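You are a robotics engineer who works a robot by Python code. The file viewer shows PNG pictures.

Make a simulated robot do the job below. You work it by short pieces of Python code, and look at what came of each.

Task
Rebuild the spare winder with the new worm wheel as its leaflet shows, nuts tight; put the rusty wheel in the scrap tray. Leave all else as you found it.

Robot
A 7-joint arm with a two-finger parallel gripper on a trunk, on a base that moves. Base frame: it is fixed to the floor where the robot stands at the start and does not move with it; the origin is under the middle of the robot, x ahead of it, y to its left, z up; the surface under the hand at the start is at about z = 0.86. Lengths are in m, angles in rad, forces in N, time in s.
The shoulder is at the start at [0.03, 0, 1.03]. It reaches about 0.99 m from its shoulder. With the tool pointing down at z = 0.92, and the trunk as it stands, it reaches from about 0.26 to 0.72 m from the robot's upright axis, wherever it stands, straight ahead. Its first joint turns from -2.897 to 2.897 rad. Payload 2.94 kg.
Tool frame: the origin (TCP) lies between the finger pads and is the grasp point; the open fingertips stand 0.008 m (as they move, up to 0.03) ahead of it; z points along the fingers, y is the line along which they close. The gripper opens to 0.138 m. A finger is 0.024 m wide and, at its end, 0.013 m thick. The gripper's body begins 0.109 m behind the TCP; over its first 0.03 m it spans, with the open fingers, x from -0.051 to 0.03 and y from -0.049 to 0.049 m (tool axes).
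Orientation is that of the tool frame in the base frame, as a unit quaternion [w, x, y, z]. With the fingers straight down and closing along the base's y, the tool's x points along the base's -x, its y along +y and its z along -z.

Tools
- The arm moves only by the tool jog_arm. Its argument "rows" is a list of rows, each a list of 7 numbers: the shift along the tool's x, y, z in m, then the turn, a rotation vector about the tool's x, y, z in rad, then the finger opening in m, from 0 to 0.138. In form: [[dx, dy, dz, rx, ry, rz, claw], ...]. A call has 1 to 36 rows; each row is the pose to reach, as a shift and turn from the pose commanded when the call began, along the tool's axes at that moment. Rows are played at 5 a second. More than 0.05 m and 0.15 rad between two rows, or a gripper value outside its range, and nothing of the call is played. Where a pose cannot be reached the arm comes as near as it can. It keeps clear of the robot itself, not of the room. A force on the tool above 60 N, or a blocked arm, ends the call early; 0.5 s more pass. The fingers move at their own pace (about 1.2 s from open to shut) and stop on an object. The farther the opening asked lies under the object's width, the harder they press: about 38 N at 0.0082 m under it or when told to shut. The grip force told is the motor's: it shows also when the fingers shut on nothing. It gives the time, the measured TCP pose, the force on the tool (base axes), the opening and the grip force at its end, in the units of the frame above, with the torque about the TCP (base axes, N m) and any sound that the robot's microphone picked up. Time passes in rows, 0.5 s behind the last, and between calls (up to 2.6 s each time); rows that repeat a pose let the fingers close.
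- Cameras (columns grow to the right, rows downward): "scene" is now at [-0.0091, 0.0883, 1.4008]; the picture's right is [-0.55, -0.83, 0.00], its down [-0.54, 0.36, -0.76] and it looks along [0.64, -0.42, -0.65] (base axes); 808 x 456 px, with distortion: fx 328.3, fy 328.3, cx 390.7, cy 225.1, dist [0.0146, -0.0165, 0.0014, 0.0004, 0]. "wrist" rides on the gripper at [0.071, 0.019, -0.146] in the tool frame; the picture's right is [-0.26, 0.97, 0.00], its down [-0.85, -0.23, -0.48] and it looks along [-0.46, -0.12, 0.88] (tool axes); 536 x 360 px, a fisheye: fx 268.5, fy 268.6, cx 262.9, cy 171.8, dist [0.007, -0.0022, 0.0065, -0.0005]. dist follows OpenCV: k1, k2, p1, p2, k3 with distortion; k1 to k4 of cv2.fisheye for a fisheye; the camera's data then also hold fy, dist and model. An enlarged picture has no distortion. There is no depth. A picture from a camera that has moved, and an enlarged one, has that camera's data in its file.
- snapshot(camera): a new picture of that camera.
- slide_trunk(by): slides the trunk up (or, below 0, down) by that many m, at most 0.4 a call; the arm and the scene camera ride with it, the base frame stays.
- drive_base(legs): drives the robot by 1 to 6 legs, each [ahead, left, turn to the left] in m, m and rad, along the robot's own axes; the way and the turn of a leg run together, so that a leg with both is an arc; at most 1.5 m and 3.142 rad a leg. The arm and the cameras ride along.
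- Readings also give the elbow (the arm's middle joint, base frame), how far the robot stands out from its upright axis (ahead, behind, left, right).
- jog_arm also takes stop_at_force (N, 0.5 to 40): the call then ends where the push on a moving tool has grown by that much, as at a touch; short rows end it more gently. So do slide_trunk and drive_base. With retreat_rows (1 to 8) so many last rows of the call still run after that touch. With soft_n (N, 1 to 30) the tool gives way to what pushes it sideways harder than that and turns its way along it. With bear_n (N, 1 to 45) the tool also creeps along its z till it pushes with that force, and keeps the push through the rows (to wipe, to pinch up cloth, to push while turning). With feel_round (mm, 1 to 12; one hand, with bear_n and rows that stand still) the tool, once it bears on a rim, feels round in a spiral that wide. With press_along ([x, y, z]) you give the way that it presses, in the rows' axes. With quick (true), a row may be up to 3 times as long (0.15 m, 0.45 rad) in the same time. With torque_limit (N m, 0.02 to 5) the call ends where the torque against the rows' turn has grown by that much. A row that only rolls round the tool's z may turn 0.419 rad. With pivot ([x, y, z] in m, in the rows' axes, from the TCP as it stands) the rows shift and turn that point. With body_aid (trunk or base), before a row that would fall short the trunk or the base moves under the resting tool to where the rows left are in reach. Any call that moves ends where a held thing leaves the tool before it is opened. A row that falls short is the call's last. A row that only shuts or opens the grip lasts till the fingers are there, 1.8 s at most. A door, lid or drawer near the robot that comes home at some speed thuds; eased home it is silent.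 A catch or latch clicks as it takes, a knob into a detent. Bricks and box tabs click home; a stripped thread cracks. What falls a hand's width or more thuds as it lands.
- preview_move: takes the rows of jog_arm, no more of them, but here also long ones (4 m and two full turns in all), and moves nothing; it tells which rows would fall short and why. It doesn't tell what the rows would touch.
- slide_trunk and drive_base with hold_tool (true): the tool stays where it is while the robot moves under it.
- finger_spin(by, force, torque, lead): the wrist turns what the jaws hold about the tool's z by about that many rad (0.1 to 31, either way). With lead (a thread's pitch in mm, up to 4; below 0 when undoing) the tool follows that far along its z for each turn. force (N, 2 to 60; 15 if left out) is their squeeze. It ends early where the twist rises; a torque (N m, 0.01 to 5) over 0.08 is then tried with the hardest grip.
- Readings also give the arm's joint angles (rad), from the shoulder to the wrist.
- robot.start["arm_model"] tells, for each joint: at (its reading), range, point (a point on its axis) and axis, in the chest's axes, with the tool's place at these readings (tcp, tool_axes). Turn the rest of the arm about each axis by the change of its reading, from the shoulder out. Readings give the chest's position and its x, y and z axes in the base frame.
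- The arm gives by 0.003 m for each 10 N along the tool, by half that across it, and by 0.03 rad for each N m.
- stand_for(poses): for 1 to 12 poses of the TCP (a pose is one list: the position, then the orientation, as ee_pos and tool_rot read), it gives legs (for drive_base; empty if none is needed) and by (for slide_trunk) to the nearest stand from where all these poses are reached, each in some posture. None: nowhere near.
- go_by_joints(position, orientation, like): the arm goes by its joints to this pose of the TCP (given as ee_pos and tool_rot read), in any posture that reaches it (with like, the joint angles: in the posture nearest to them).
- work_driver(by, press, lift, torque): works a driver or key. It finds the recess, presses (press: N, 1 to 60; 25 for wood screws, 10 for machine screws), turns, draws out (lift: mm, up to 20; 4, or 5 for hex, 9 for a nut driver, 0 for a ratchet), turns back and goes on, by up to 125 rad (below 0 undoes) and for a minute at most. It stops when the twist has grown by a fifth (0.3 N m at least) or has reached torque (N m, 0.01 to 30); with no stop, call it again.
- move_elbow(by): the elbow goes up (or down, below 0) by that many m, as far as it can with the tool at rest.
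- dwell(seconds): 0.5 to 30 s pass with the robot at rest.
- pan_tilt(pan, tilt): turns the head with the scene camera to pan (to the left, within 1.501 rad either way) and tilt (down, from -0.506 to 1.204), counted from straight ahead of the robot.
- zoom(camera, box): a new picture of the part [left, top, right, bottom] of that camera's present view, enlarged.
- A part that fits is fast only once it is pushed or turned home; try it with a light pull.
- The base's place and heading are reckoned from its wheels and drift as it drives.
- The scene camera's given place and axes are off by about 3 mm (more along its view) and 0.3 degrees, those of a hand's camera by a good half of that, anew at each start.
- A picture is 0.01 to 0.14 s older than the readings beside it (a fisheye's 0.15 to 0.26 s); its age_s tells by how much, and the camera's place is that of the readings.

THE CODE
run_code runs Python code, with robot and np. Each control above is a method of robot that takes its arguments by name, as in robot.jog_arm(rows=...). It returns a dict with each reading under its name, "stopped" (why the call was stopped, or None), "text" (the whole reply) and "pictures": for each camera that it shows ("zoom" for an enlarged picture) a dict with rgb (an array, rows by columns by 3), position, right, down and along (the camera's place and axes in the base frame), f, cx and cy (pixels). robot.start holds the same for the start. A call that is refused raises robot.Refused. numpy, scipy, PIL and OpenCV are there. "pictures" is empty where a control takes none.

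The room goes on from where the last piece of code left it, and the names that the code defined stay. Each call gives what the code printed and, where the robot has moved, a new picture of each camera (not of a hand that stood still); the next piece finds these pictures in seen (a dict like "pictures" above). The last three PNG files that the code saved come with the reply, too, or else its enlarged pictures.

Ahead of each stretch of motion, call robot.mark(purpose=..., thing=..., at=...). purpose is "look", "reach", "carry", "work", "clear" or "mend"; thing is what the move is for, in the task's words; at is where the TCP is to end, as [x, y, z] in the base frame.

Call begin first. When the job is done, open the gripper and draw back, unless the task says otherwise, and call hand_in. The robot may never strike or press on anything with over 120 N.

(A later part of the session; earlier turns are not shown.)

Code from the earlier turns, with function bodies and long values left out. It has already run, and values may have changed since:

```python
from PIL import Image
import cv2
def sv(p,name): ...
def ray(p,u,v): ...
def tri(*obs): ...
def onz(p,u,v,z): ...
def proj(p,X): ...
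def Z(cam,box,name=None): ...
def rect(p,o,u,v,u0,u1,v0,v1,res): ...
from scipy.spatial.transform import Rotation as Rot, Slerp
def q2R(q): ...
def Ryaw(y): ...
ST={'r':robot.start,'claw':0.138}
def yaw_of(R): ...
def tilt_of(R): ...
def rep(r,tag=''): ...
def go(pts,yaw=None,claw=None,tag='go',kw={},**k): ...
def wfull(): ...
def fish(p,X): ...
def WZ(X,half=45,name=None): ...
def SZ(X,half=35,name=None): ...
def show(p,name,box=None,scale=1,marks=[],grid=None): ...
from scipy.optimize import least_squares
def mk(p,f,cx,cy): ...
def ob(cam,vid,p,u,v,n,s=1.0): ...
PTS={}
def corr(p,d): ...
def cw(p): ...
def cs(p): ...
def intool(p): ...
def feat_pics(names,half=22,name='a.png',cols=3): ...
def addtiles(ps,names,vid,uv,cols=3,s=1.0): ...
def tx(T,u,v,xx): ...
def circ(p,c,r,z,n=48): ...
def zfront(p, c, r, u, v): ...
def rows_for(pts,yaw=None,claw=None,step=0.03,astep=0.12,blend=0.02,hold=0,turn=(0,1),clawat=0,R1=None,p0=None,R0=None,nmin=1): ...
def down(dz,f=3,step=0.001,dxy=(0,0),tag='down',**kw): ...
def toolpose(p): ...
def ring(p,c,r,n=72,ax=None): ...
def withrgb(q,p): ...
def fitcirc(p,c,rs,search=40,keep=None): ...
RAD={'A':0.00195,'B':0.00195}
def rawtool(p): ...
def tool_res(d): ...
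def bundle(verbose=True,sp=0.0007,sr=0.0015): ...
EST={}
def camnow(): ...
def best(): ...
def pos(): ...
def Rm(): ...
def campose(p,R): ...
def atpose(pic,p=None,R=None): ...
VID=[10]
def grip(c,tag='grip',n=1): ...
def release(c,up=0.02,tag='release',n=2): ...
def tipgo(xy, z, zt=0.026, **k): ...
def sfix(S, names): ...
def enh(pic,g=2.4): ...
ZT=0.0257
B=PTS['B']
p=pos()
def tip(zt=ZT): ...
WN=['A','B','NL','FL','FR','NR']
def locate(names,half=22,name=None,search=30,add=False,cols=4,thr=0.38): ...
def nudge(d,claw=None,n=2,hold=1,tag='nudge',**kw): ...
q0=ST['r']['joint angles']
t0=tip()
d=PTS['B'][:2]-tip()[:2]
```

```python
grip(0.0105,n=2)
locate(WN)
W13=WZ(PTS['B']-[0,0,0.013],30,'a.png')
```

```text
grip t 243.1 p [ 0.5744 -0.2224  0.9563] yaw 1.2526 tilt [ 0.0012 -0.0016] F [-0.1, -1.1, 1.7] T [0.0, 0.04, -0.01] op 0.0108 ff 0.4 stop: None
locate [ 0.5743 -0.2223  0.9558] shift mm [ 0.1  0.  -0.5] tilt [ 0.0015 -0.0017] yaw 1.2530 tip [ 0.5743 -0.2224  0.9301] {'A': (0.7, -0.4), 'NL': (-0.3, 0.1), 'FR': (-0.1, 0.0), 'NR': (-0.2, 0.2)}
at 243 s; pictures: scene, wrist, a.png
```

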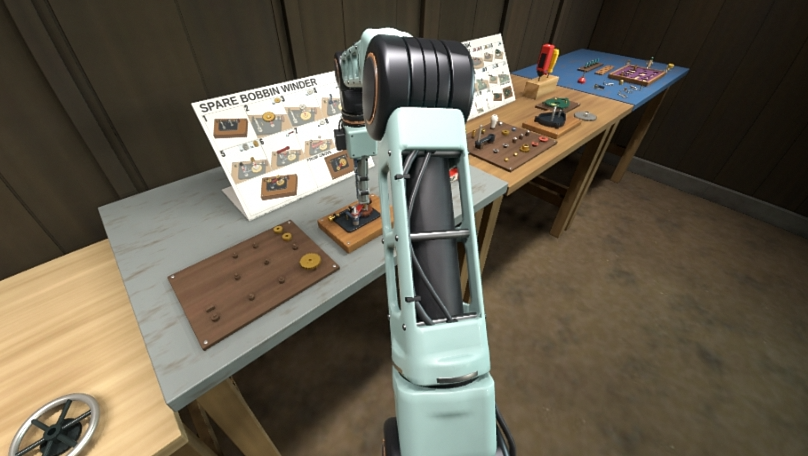

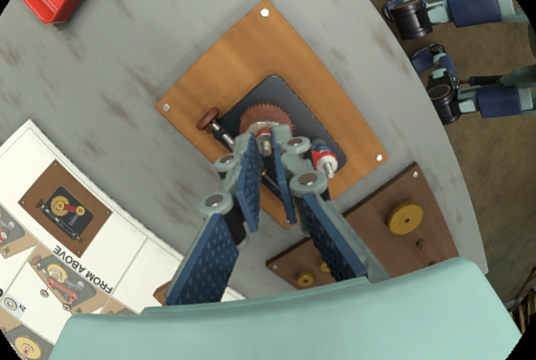

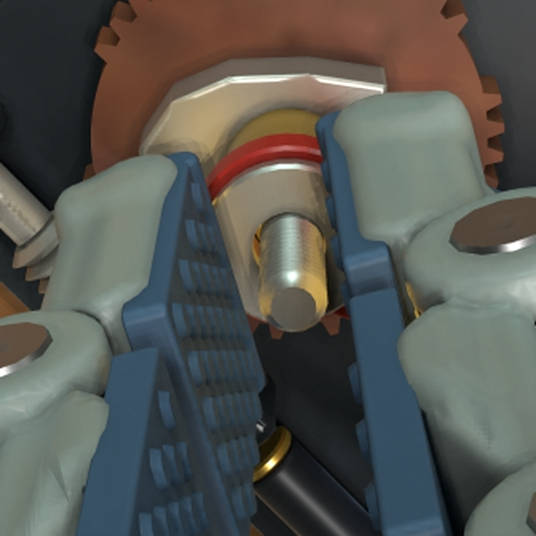

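```python
ZT=0.0243
robot.mark(purpose='mend',thing='washer on the wheel stud',at=[B[0],B[1],0.9541])
R0=Rm();d=[float(x) for x in R0.T@np.array([0,-0.0002,-0.0012])]
r=robot.jog_arm(rows=[[0,0,0,0,0,0,0.022],d+[0,0,0,0.022],d+[0,0,0,0.022]]);ST['claw']=0.022;rep(r)
print(r['text'][:200])
locate(WN)
W13=WZ(PTS['B']-[0,0,0.013],30,'a.png')
```

```text
t 244.1 p [ 0.5753 -0.2222  0.9559] yaw 1.2526 tilt [ 0.0012 -0.0016] F [0.2, 0.1, 1.9] T [0.05, 0.03, 0.02] op 0.0216 ff 0.0 stop: None
time_s: 244.1
ee_pos: [0.5753, -0.2222, 0.9559]
tool_rot: [0.0, -0.586, 0.81, -0.001]
force: [0.2, 0.1, 1.9]
ft_torque: [0.05, 0.03, 0.02]
opening: 0.0216
finger_force: 0.0
joint angles: [0.504, 0.651
locate [ 0.574  -0.2223  0.9549] shift mm [-0.9 -0.4 -0.4] tilt [ 0.002  -0.0011] yaw 1.2532 tip [ 0.5741 -0.2224  0.9306] {'B': (0.5, -0.1), 'NL': (-0.5, -0.1), 'FL': (0.4, 0.3), 'FR': (-0.0, -0.3), 'NR': (-0.1, -0.1)}
at 244 s; pictures: scene, wrist, a.png
```

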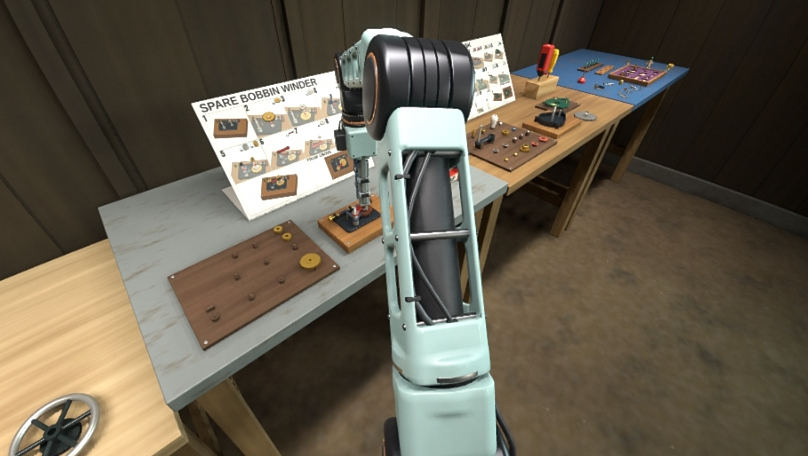

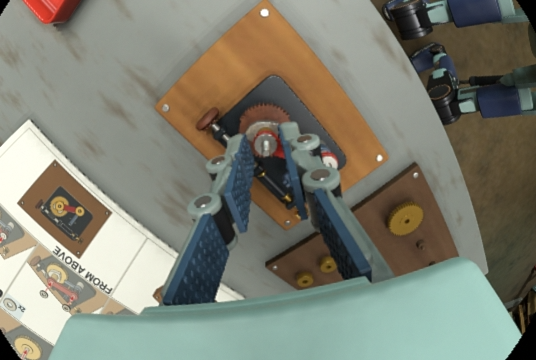

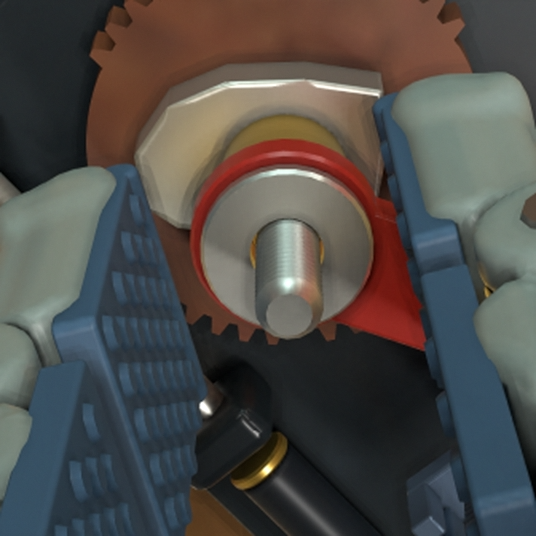

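```python
def zt(op): return 0.0265-((op-0.045)/2)**2/(2*0.066)
ZT=zt(0.016)
robot.mark(purpose='reach',thing='washer on the wheel stud',at=[B[0],B[1],0.9545])
grip(0.0105,n=2)
locate(WN)
W14=WZ(PTS['B']-[0,0,0.013],30,'a.png')
```

```text
grip t 244.9 p [ 0.5727 -0.2234  0.9555] yaw 1.2526 tilt [ 0.0012 -0.0016] F [-0.4, 0.6, 4.6] T [0.01, -0.01, 0.01] op 0.0108 ff 0.6 stop: None
locate [ 0.5738 -0.2223  0.9557] shift mm [0.2 1.1 0.3] tilt [ 0.0025 -0.0008] yaw 1.2534 tip [ 0.5739 -0.2223  0.9308] {'A': (0.1, -0.1), 'NL': (-0.7, 0.3), 'FL': (1.0, 0.3), 'FR': (-0.1, -0.2), 'NR': (-0.1, -0.0)}
at 245 s; pictures: scene, wrist, a.png
```

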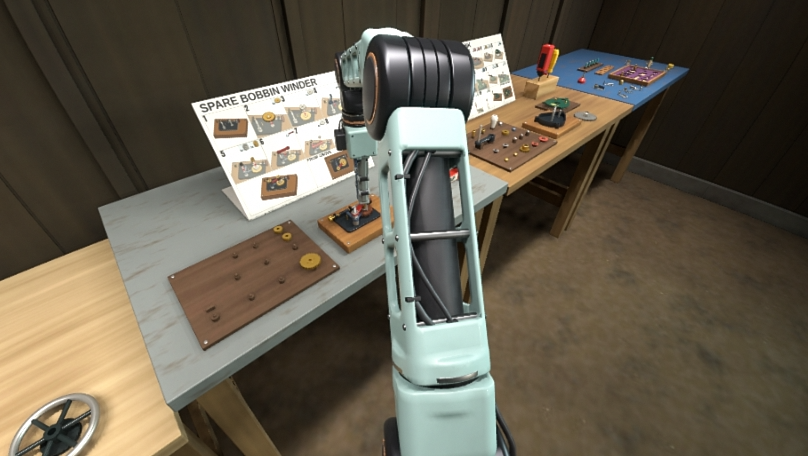

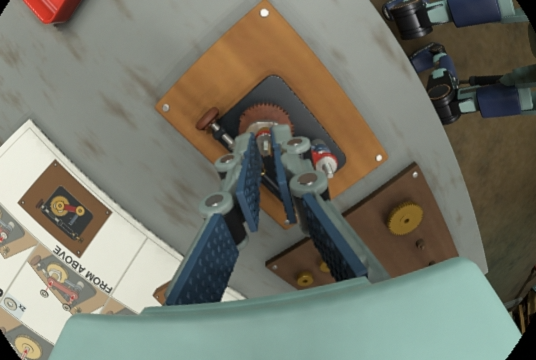

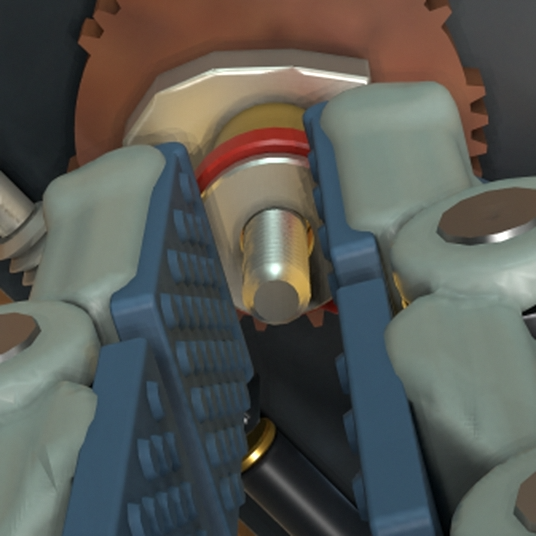

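```python
ZT=0.0243
A=PTS['A'];B=PTS['B']
YL=float(np.arctan2(*(A-B)[[1,0]]));print(YL)
robot.mark(purpose='mend',thing='washer on the wheel stud',at=[B[0],B[1],0.9537])
p,R=best()
pc=p-[0,0,0.0015]   # the commanded pose lies this much under the pressed one
rows=[[0,0,0,0,0,0,0.024]]
rv=Rot.from_matrix(R.T@Ryaw(YL)).as_rotvec()
for dz,w in [(0.004,0),(0.006,0.1),(0.006,0.25),(0.006,0.4),(0.006,0.55),(0.006,0.7),(0.005,0.85),(0.004,0.96),(0.002,1),(0,1),(0,1)]:
    t=np.array([B[0],B[1],0.9537+dz]);rows.append([float(x) for x in np.r_[R.T@(t-pc),rv*w]]+[0.024])
r=robot.jog_arm(rows=rows);ST['claw']=0.024;rep(r)
locate(WN)
W13=WZ(PTS['B']-[0,0,0.013],30,'a.png')
S11=SZ(PTS['B']-[0,0,0.012],14,'b.png')
```

```text
2.197167155188099
 t 248.1 p [ 0.5755 -0.2231  0.9535] yaw 2.1946 tilt [-0.0009 -0.0018] F [0.0, -0.2, 0.2] T [0.0, 0.03, 0.01] op 0.0238 ff 0.1 stop: None
locate [ 0.5749 -0.2233  0.9547] shift mm [-1.  -0.2  1.2] tilt [-0.0002 -0.0016] yaw 2.1957 tip [ 0.5749 -0.2233  0.9304] {'A': (0.0, 0.1), 'B': (0.3, 0.7), 'NL': (0.4, -0.2), 'FR': (-0.2, -0.6), 'NR': (-0.2, 0.2)}
at 248 s; pictures: scene, wrist, a.png, b.png
```

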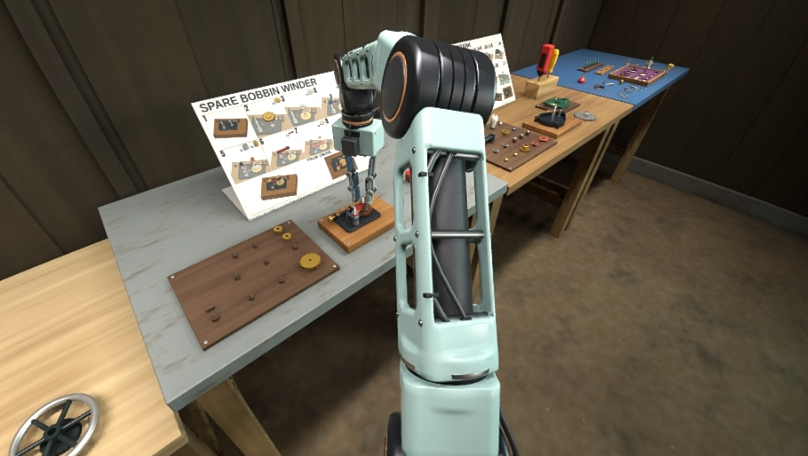

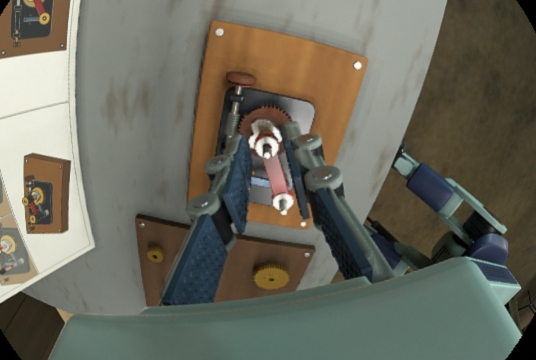

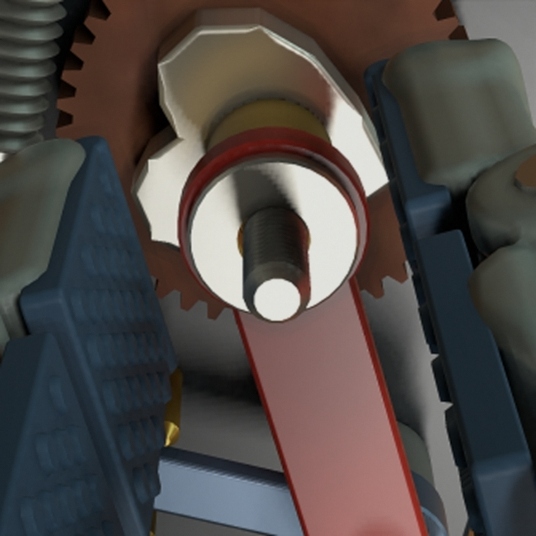

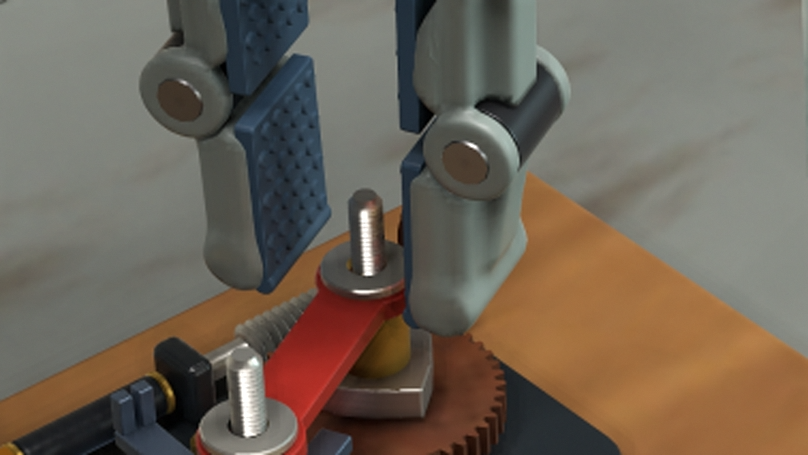

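```python
q=sfix(S11,['A','B']);p,R=best()
ms=[np.array([proj(q,p+R@[x,y,z]) for x in np.linspace(-0.012,0.012,13)]) for y in (-0.012,0.012) for z in (0.0243,)]
ms+=[ring(q,[B[0],B[1],z],r,36) for r,z in [(0.008,0.9314),(0.0088,0.9296)]]
show(q,'a.png',[190,170,470,350],5,ms);
```

```text
A [ 0.15 -1.3 ] 0.3
B [-0.7  -1.45] 0.35
at 248 s; pictures: a.png
```

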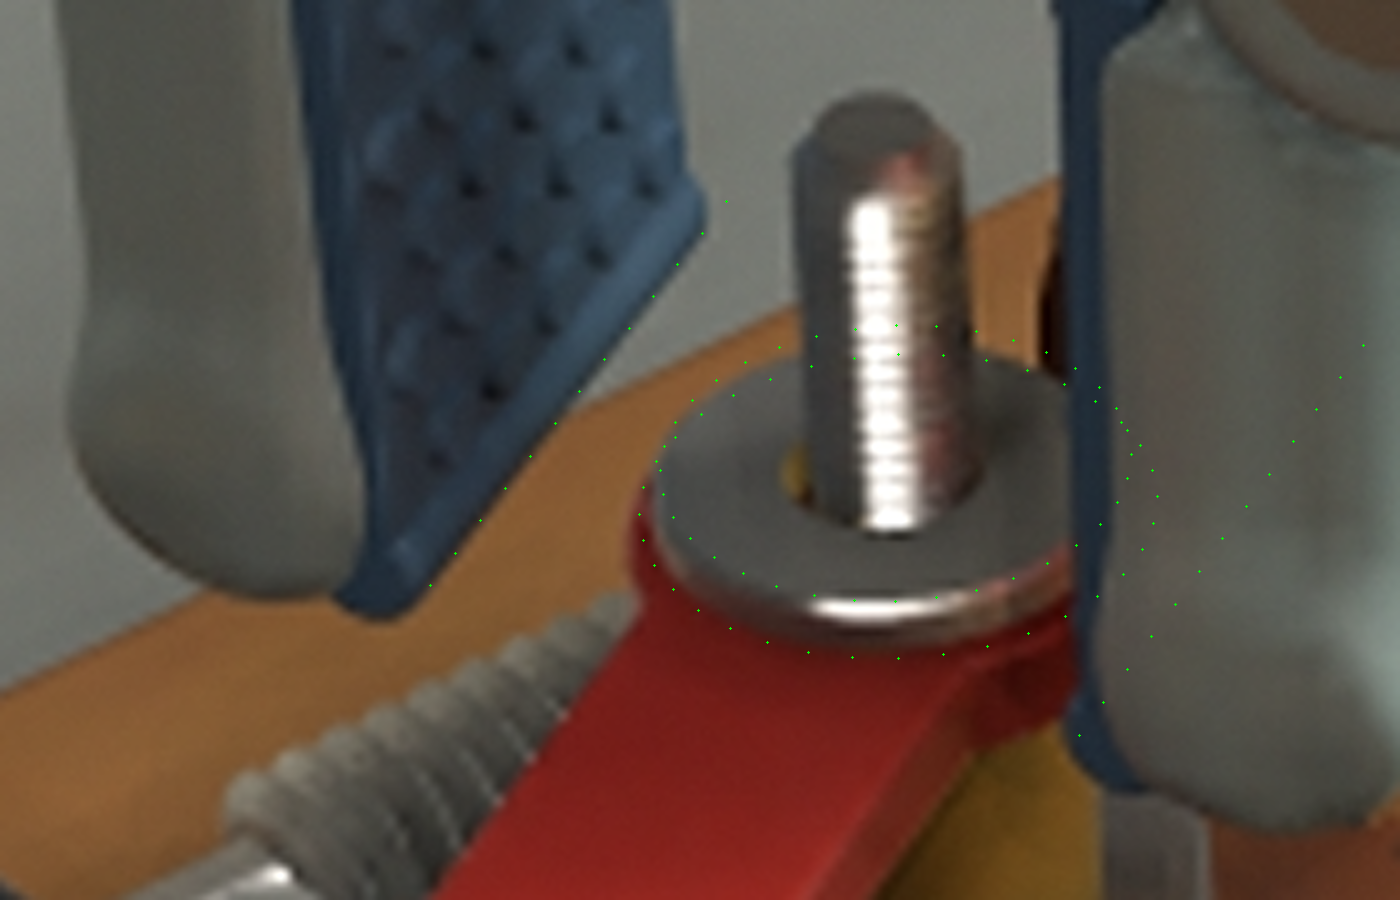

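```python
ZT=0.0246
t0=tip();d=B[:2]-t0[:2]
nudge([d[0],d[1],-0.0011])
locate(WN);print('asked',d*1000,-1.1,'got',(tip()-t0)*1000)
```

```text
nudge t 248.8 p [ 0.5744 -0.222   0.9537] yaw 2.1919 tilt [-0.0009 -0.0018] F [-0.7, -0.8, -0.1] T [0.04, 0.02, 0.02] op 0.0238 ff 0.1 stop: None
locate [ 0.5743 -0.2222  0.9539] shift mm [0.6 0.3 0.7] tilt [-0.0001 -0.0017] yaw 2.1932 tip [ 0.5743 -0.2223  0.9293] {'A': (0.0, 0.1), 'B': (0.2, 0.6), 'NL': (0.3, -0.0), 'FR': (-0.2, -0.4), 'NR': (-0.5, -0.0)}
asked [-1.0781  0.7282] -1.1 got [-0.5994  1.0354 -0.7415]
at 249 s; pictures: scene, wrist, 442_zoom.png, 444_zoom.png, 446_zoom.png
```

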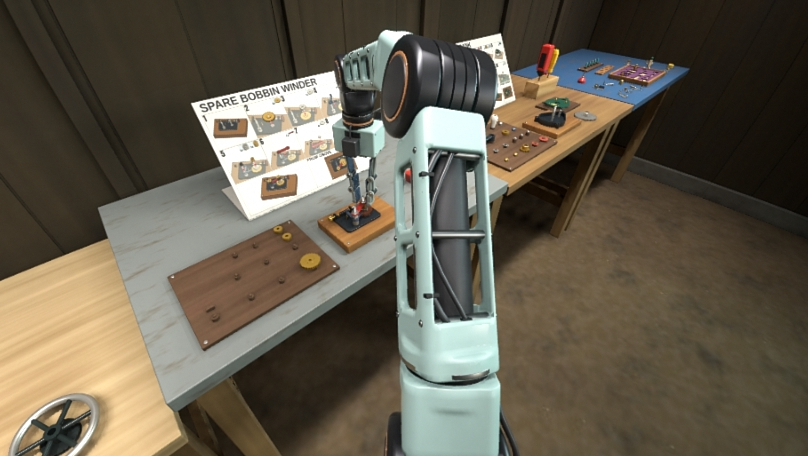

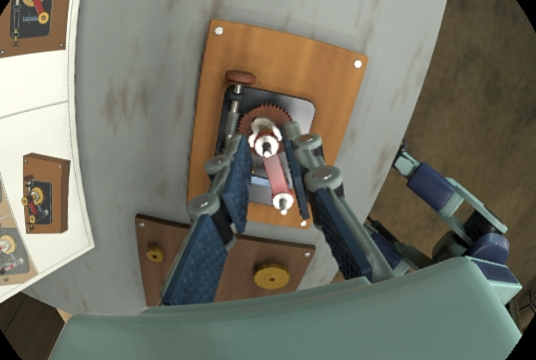

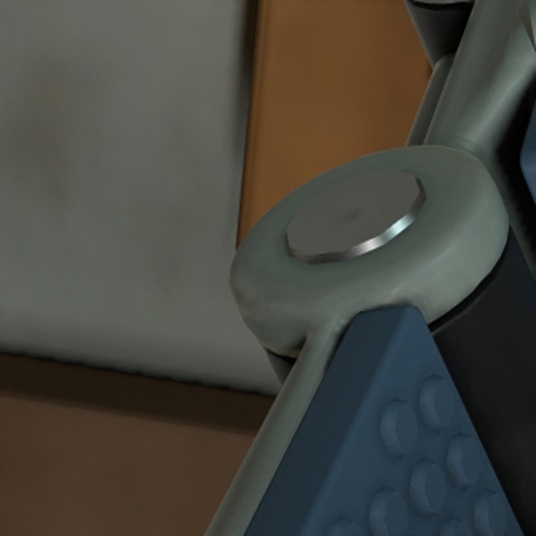

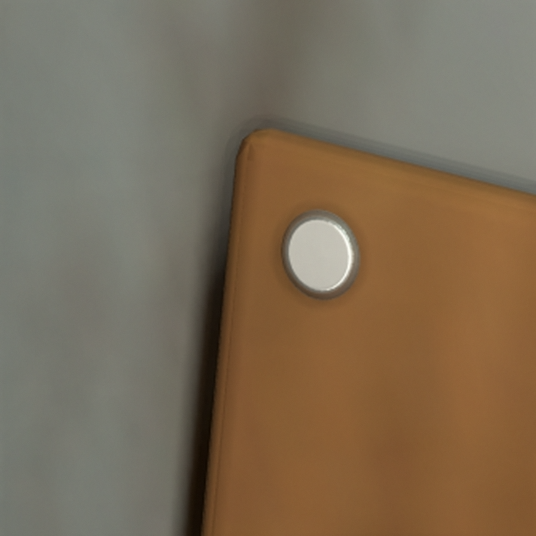

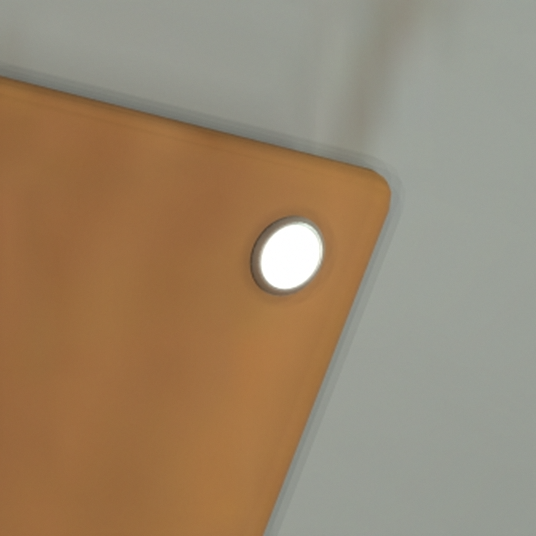

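```python
robot.mark(purpose='reach',thing='washer on the wheel stud',at=list(pos()))
grip(0.0125,n=2)
locate(WN)
W14=WZ(PTS['B']-[0,0,0.013],25,'a.png')
S11=SZ(PTS['B']-[0,0,0.012],14,'b.png')
```

```text
grip t 249.6 p [ 0.5741 -0.2222  0.9539] yaw 2.1919 tilt [ 0.0009 -0.0027] F [0.1, -0.2, 2.9] T [0.03, 0.02, -0.01] op 0.0163 ff 10.6 stop: None
locate [ 0.5734 -0.2227  0.9539] shift mm [-0.6 -0.2 -0. ] tilt [ 0.0017 -0.0018] yaw 2.1932 tip [ 0.5735 -0.2228  0.9293] {'A': (-0.0, -0.1), 'B': (0.3, 0.4), 'NL': (0.3, -0.0), 'FR': (0.1, -0.2), 'NR': (-0.4, -0.0)}
at 250 s; pictures: scene, wrist, a.png, b.png
```

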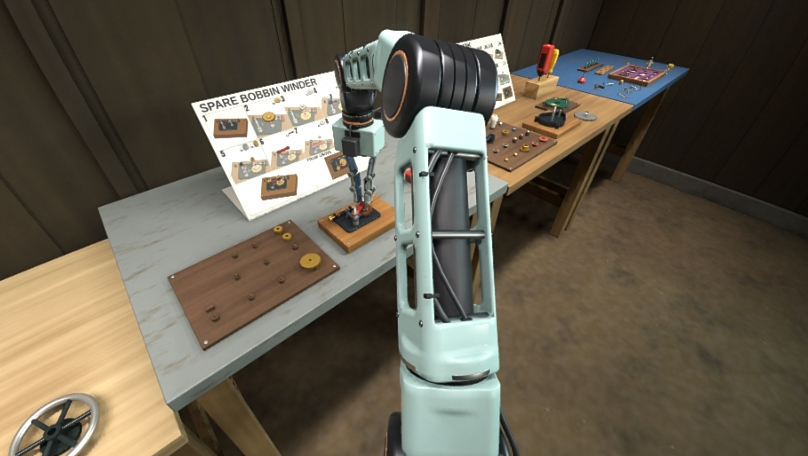

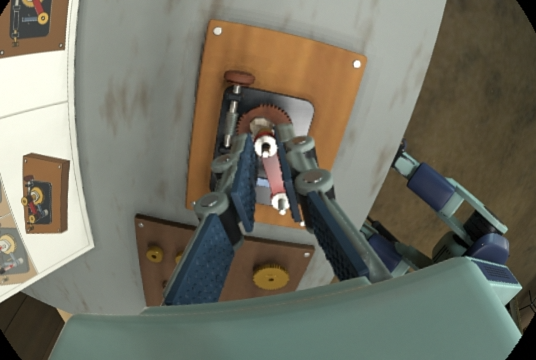

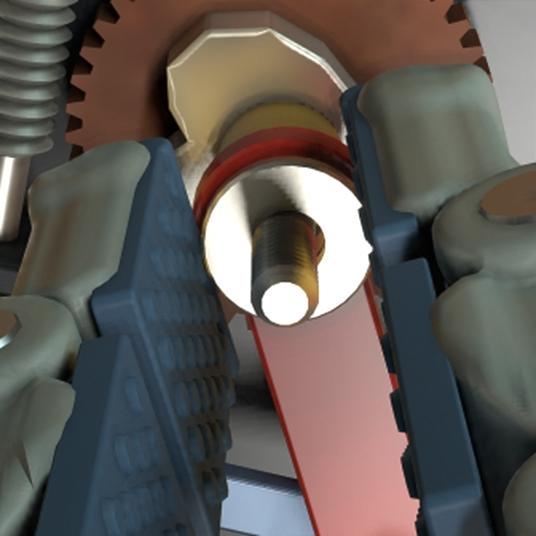

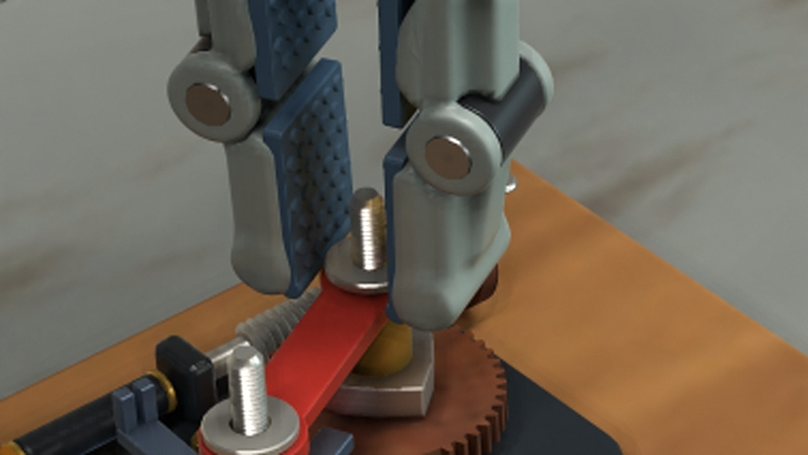

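```python
robot.mark(purpose='carry',thing='washer from the wheel stud',at=[PTS['pa'][0],PTS['pa'][1],0.905])
nudge([0,0,0.007],n=3,hold=1)
locate(WN)
W14=WZ(PTS['B']-[0,0,0.008],25,'a.png')
S11=SZ(PTS['B']-[0,0,0.012],14,'b.png')
```

```text
nudge t 250.6 p [ 0.5736 -0.2212  0.9593] yaw 2.1919 tilt [ 0.0018 -0.0009] F [0.0, -0.4, -0.3] T [0.02, -0.01, 0.01] op 0.0163 ff 11.1 stop: None
locate [ 0.5732 -0.2228  0.9586] shift mm [-0.1 -1.1 -0.3] tilt [ 0.0014 -0.0009] yaw 2.1930 tip [ 0.5732 -0.2228  0.934 ] {'A': (0.0, -0.3), 'B': (0.3, 0.5), 'FR': (0.1, -0.2), 'NR': (-0.2, -0.1)}
at 251 s; pictures: scene, wrist, a.png, b.png
```

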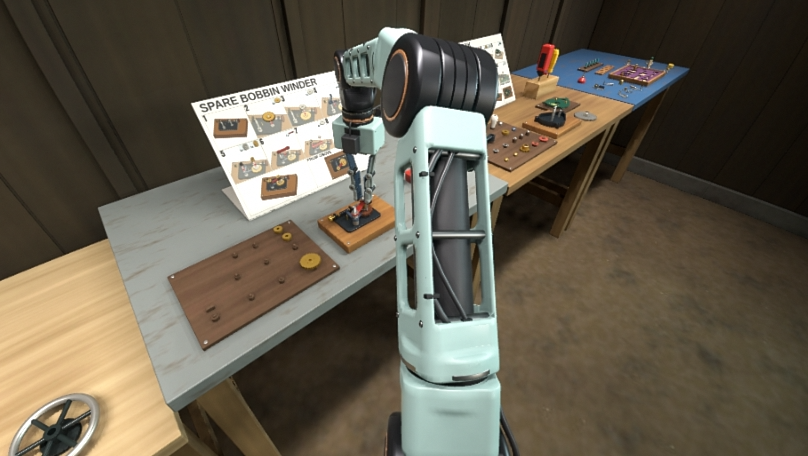

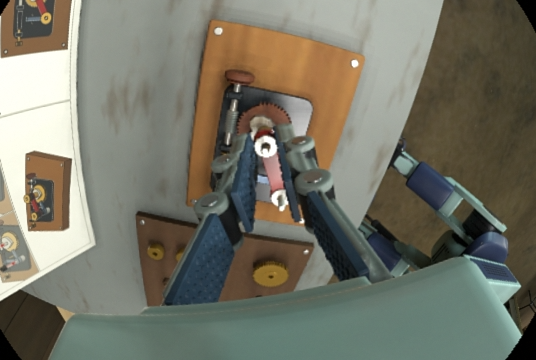

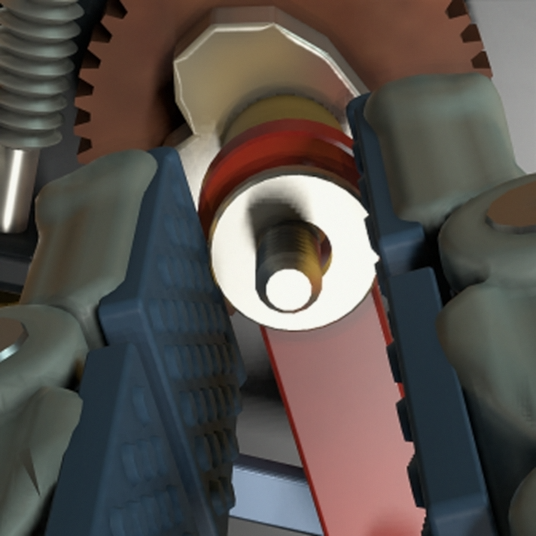

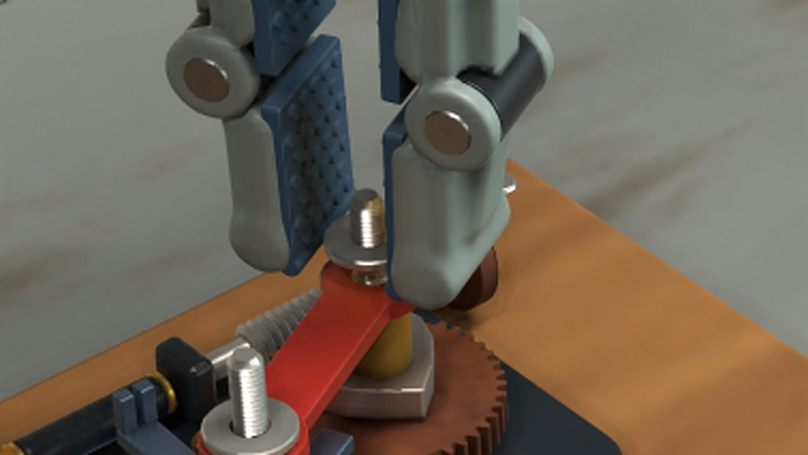

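```python
def held(rs,z,half=25,search=25,name=None,guess=(0,0)):
    # centre (tool frame) of a held round part whose reference face lies z ahead of the TCP
    p,R=best();c=p+R@[guess[0],guess[1],z];w=atpose(WZ(c,half))
    m,sc,E=fitcirc(w,c,rs,search);X=onz(w,m[0],m[1],c[2]);t=R.T@(X-p)
    if name: show(w,name,None,1.5,[E])
    print('held',t*1000,'score %.2f'%sc,'base',X);return t
BN=['bFR','bNR','bFL','bNL','FL','NL','A']
t=held([(0.0076,0),(0.0035,0)],0.0228)
p=pos();P=PTS['pa'];off=Ryaw(2.9)@t
go([p+[0,0,0.035],[P[0]-off[0],P[1]-off[1],0.99],[P[0]-off[0],P[1]-off[1],0.9145]],yaw=2.9,turn=(0.2,0.8),hold=2,step=0.025)
locate(BN,name='loc.png')
t=held([(0.0076,0),(0.0035,0)],0.0228,name='a.png')
print('peg',P)
S12=SZ(P,14,'b.png')
```

```text
held [-0.6206 -0.2449 22.7992] score 0.52 base [ 0.5731 -0.2222  0.9358]
go t 254.1 p [ 0.569  -0.0347  0.916 ] yaw 2.8971 tilt [-0.004   0.0005] F [0.0, -0.6, -1.0] T [0.0, 0.0, 0.02] op 0.0163 ff 11.0 stop: None
locate [ 0.5684 -0.0355  0.9156] shift mm [-0.4 -0.1 -0.1] tilt [-0.0047  0.0032] yaw 2.8977 tip [ 0.5683 -0.0354  0.891 ] {'bFR': (0.6, -2.1), 'bNR': (-0.2, 0.9), 'bFL': (0.5, 0.9), 'FL': (-0.1, -0.8), 'NL': (-0.0, 0.4), 'A': (-0.5, 0.2)}
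held [-0.6608 -0.1608 22.8038] score 0.62 base [ 0.5677 -0.0351  0.8928]
peg [ 0.5676 -0.0347  0.8859]
at 254 s; pictures: scene, wrist, loc.png, a.png, b.png
```

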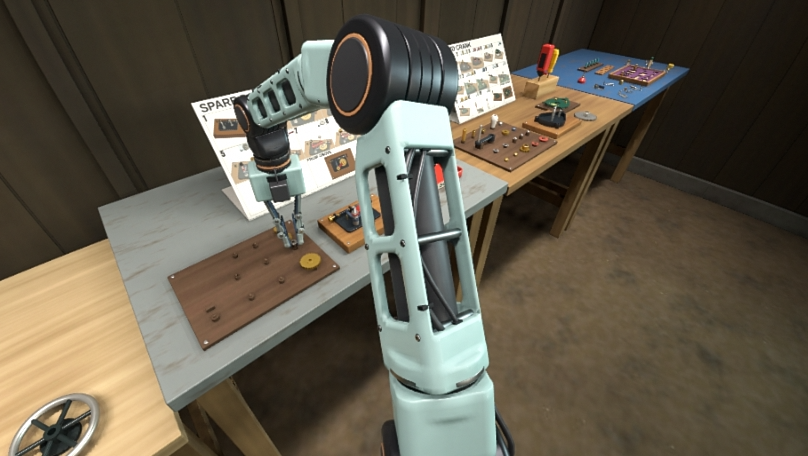

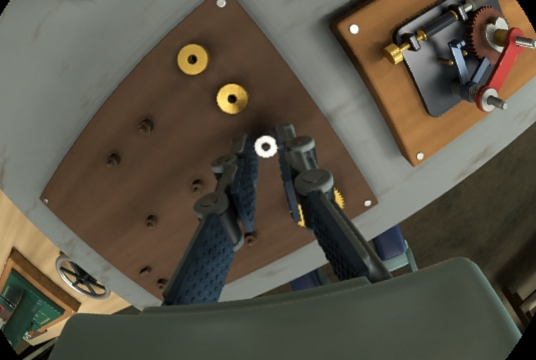

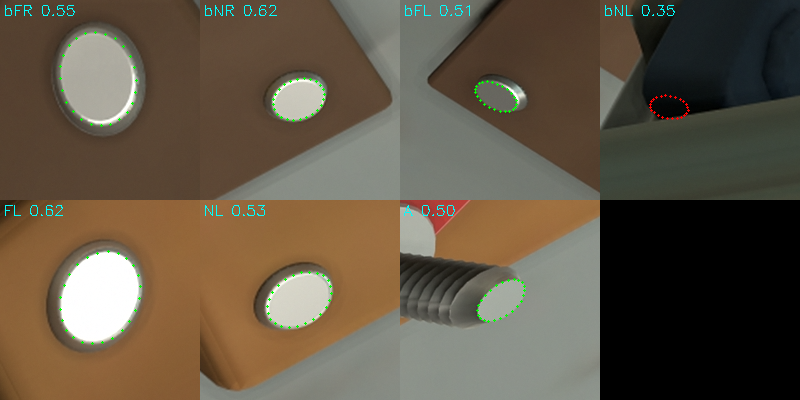

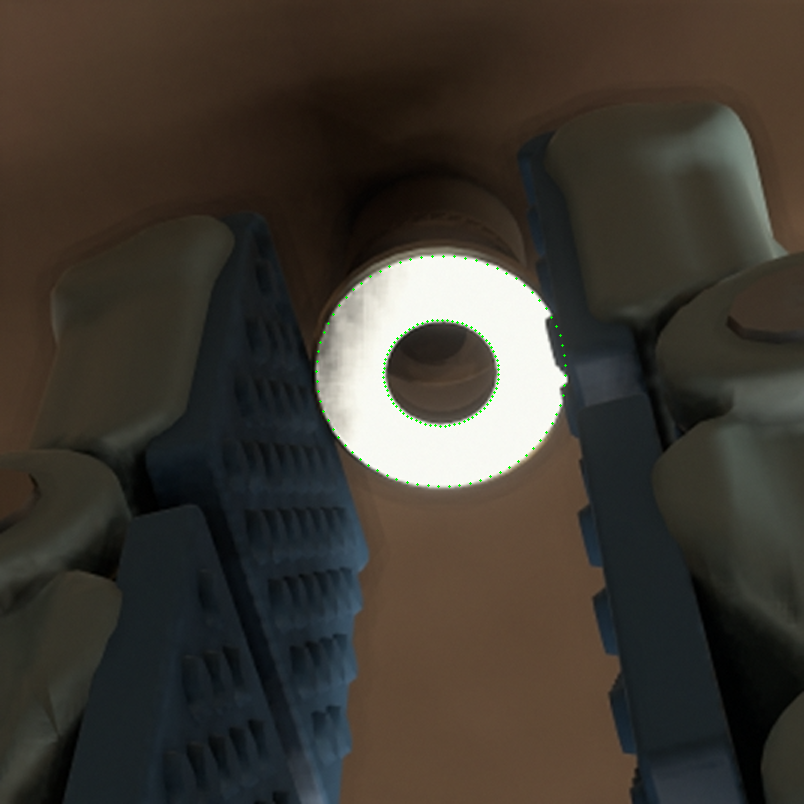

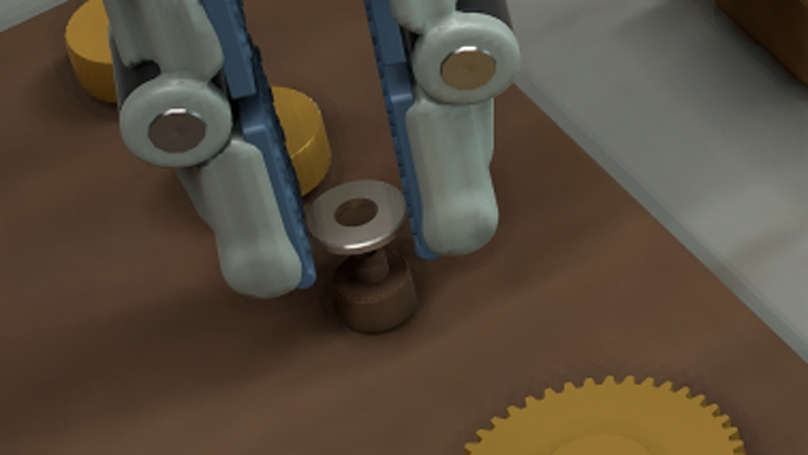

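```python
def heldbase(t): p,R=best();return p+R@t
d=P[:2]-heldbase(t)[:2]
down(0.0103,f=4,step=0.0012,dxy=d)
locate(BN)
t=held([(0.0076,0),(0.0035,0)],0.0228,name='a.png')
S12=SZ(P,14,'b.png')
```

```text
down t 256.2 p [ 0.5685 -0.0347  0.9041] yaw 2.8971 tilt [-0.0037  0.0025] F [-0.1, -1.1, 1.4] T [-0.02, 0.01, 0.01] op 0.0163 ff 11.3 stop: None
locate [ 0.5675 -0.0348  0.9057] shift mm [-0.6  0.1  1. ] tilt [-0.0045  0.0031] yaw 2.8977 tip [ 0.5674 -0.0348  0.8811] {'bFR': (0.4, -2.0), 'bNR': (-0.4, 1.2), 'bFL': (0.5, 0.8), 'FL': (-0.1, -1.0), 'NL': (-0.0, 0.5), 'A': (-0.4, 0.2)}
held [-0.6752 -0.1646 22.8038] score 0.62 base [ 0.5668 -0.0344  0.8829]
at 256 s; pictures: scene, wrist, a.png, b.png
```

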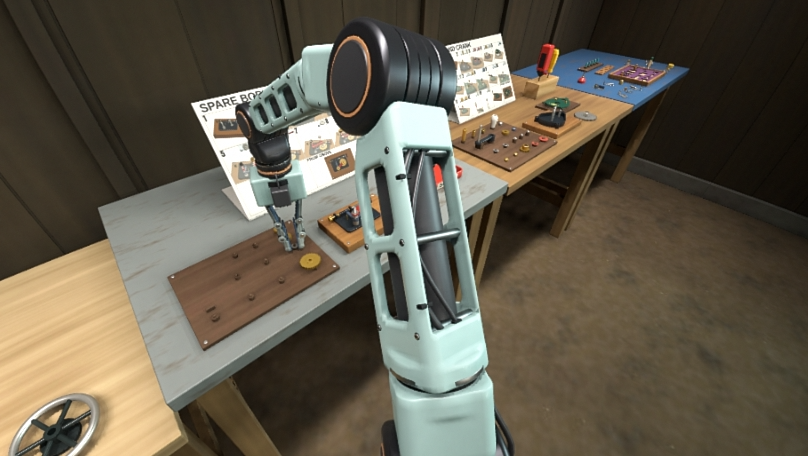

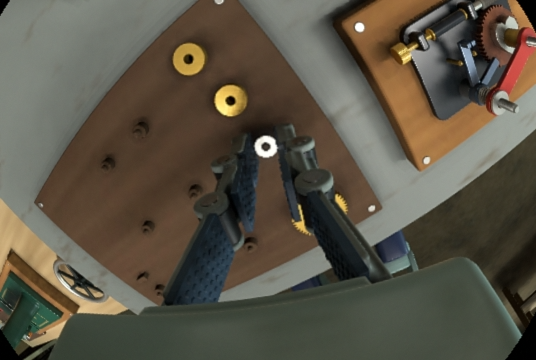

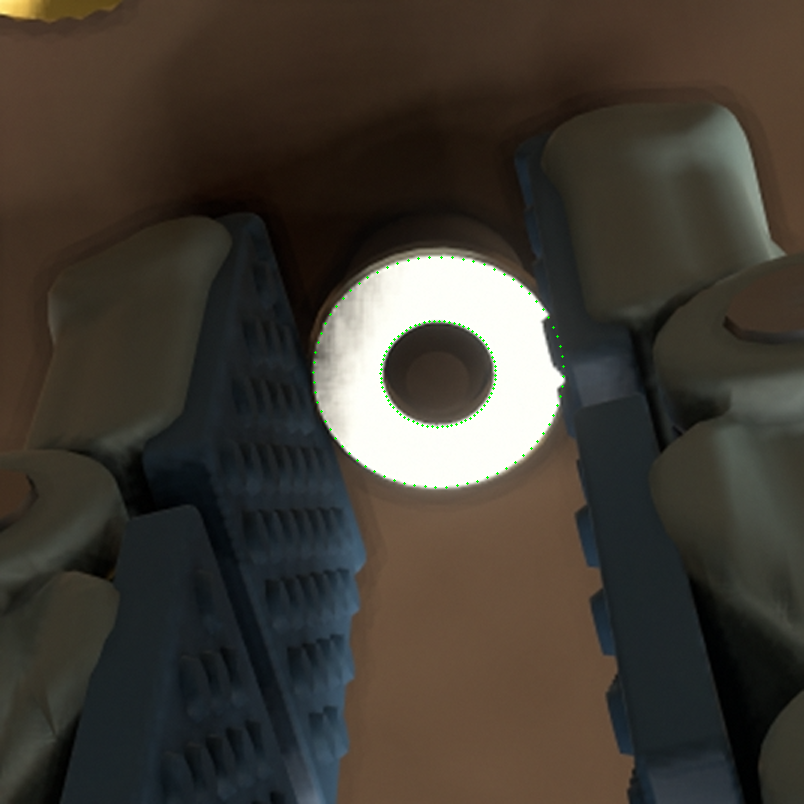

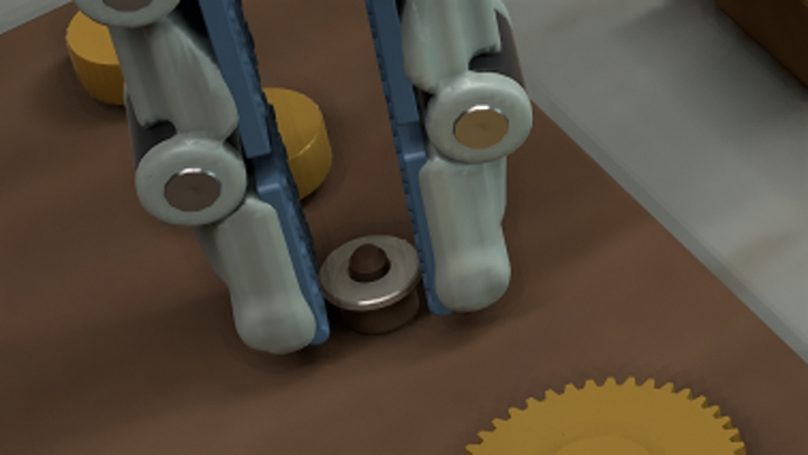

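```python
def look(X,wh=30,sh=14,name='a.png',marks=None):
    w=atpose(WZ(X,wh));s=cs(SZ(X,sh))
    a=show(w,None,None,1,marks(w) if marks else [])
    b=show(s,None,None,1,marks(s) if marks else []);b=cv2.resize(b,None,fx=536/b.shape[0],fy=536/b.shape[0],interpolation=cv2.INTER_CUBIC)
    Image.fromarray(np.hstack([a,b])).save(name);return w,s
def settle(xy,z,names,t=None,tolxy=0.0007,tolz=0.0005,first=True,tries=2):
    # straight to the place with the correction from the last picture; trims only if it is missed
    t=np.array([0,0,ZT]) if t is None else t
    for i in range(tries+1):
        e=np.r_[np.array(xy[:2])-heldbase(t)[:2],z-pos()[2]]
        if not(i==0 and first) and np.linalg.norm(e[:2])<tolxy and abs(e[2])<tolz: break
        n=max(2,int(np.ceil(np.linalg.norm(e)/0.005)))
        R0=Rm();rows=[[float(x) for x in R0.T@np.r_[e[:2]*min(1,k/max(1,n-1)),e[2]*k/n]]+[0,0,0,ST['claw']] for k in range(1,n+1)]
        rep(robot.jog_arm(rows=rows+[rows[-1]]),'settle');locate(names)
    e=np.r_[np.array(xy[:2])-heldbase(t)[:2],z-pos()[2]];print('left mm',e*1000);return e
robot.mark(purpose='clear',thing='washer from the wheel stud',at=list(pos()+[0,0,0.025]))
release(0.024,0.025)
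robot.mark(purpose='reach',thing='washer on the lever stud',at=[A[0],A[1],0.9538])
p=pos()
go([[p[0],p[1],0.99],[A[0],A[1],0.99],[A[0],A[1],0.962]],yaw=YL,turn=(0.05,0.8),hold=2)
locate(WN)
settle(A,0.9537,WN,tolxy=0.0008,tolz=0.00035)
look(A-[0,0,0.013]);
```

```text
release t 257.4 p [ 0.5676 -0.0336  0.9297] yaw 2.8971 tilt [-0.0037  0.0025] F [0.0, -0.3, 0.3] T [0.02, 0.0, 0.03] op 0.0246 ff 0.0 stop: None
go t 260.1 p [ 0.5484 -0.1836  0.9629] yaw 2.1991 tilt [ 0.0017 -0.0099] F [0.8, 0.4, -0.3] T [-0.01, -0.02, -0.03] op 0.0246 ff 0.1 stop: None
locate [ 0.5479 -0.1844  0.9625] shift mm [-0.1 -0.2 -0.4] tilt [ 0.0019 -0.0052] yaw 2.2000 tip [ 0.548  -0.1845  0.9379] {'A': (0.2, -0.2), 'B': (0.3, -0.5), 'FL': (-0.1, 0.3), 'NR': (-0.2, 0.2)}
settle t 261.0 p [ 0.5468 -0.1826  0.9543] yaw 2.1991 tilt [ 0.0017 -0.0099] F [0.4, -0.3, 0.1] T [0.01, -0.01, -0.01] op 0.0246 ff 0.1 stop: None
locate [ 0.5463 -0.1843  0.9541] shift mm [ 0.4 -1.8 -0.4] tilt [ 0.0009 -0.0056] yaw 2.2006 tip [ 0.5464 -0.1845  0.9295] {'A': (0.1, -0.1), 'B': (0.5, -0.4), 'NL': (0.7, 0.0), 'FL': (-0.5, 0.1), 'NR': (-0.6, 0.0)}
settle t 261.7 p [ 0.5454 -0.1834  0.9545] yaw 2.1991 tilt [ 0.0026 -0.0081] F [0.5, 0.7, 0.1] T [-0.02, 0.0, 0.0] op 0.0246 ff 0.0 stop: None
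locate [ 0.5451 -0.1836  0.9536] shift mm [-0.5 -0.  -0.8] tilt [ 0.0016 -0.0053] yaw 2.2007 tip [ 0.5451 -0.1837  0.929 ] {'A': (0.1, 0.0), 'B': (0.5, -0.1), 'NL': (-0.2, -0.2), 'FL': (0.2, 0.2), 'NR': (-0.4, -0.0)}
settle t 262.4 p [ 0.5462 -0.1845  0.9538] yaw 2.1991 tilt [ 0.0017 -0.0099] F [0.3, -0.7, -0.6] T [-0.03, 0.01, 0.0] op 0.0246 ff 0.1 stop: None
locate [ 0.5458 -0.1841  0.9537] shift mm [0.2 1.  0.1] tilt [ 0.0018 -0.0053] yaw 2.2006 tip [ 0.5459 -0.1842  0.9291] {'A': (0.0, -0.0), 'B': (0.3, -0.1), 'NL': (0.1, 0.1), 'FL': (-0.1, 0.3), 'NR': (-0.4, -0.0)}
left mm [ 0.1499  0.0188 -0.0194]
at 262 s; pictures: scene, wrist, a.png
```

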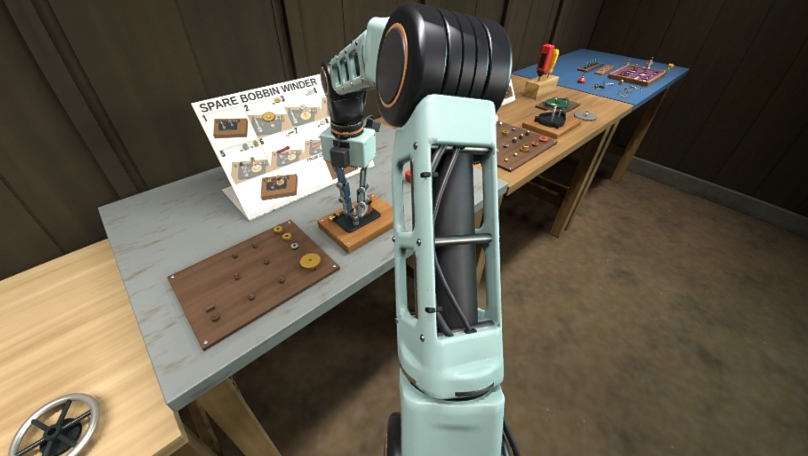

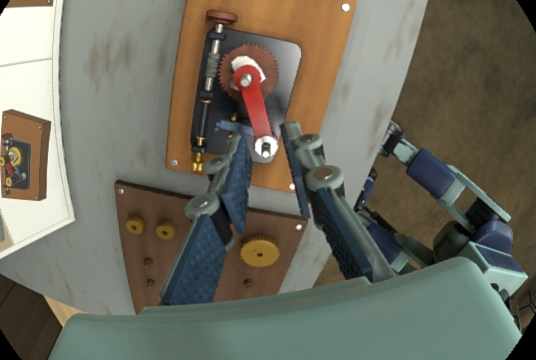

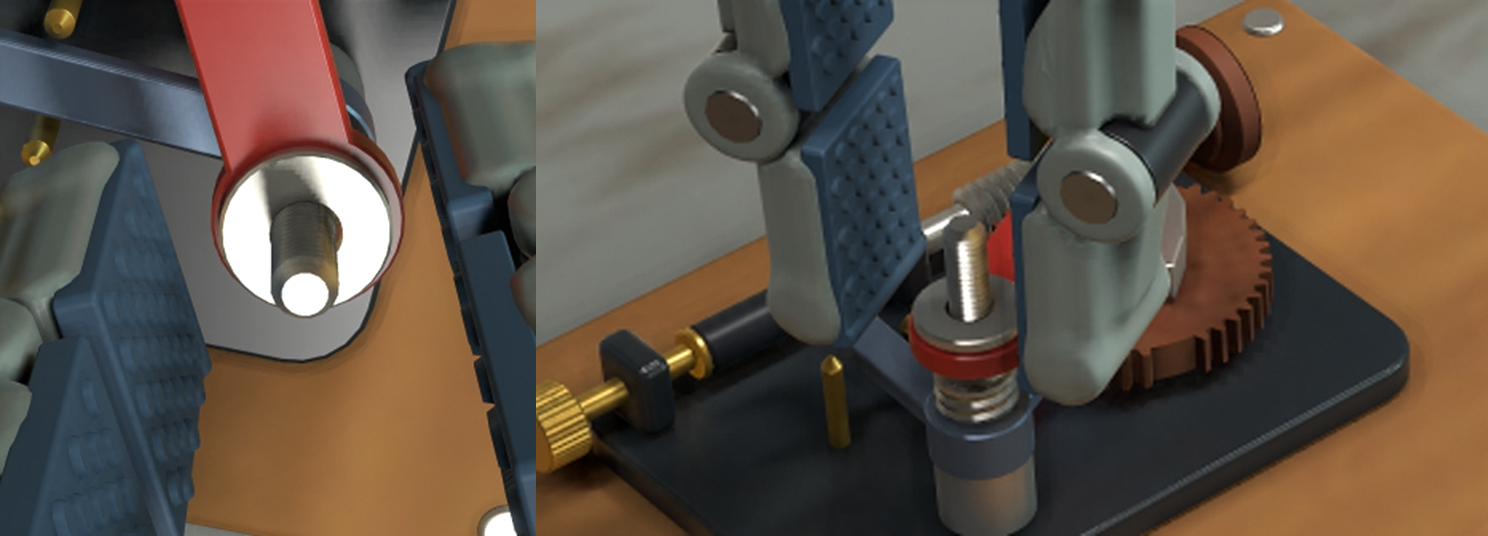

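```python
grip(0.0125,n=2)
locate(WN)
look(A-[0,0,0.013],25);
```

```text
grip t 263.2 p [ 0.5462 -0.1844  0.9542] yaw 2.1991 tilt [ 0.0026 -0.0081] F [0.8, 0.0, 0.9] T [0.01, -0.03, -0.01] op 0.0161 ff 11.1 stop: None
locate [ 0.5459 -0.184   0.954 ] shift mm [ 0.2  1.  -0. ] tilt [ 0.0022 -0.0052] yaw 2.2004 tip [ 0.5459 -0.1841  0.9294] {'A': (0.0, 0.1), 'B': (0.2, -0.1), 'FL': (0.0, 0.3), 'NR': (-0.3, -0.1)}
at 263 s; pictures: scene, wrist, a.png
```

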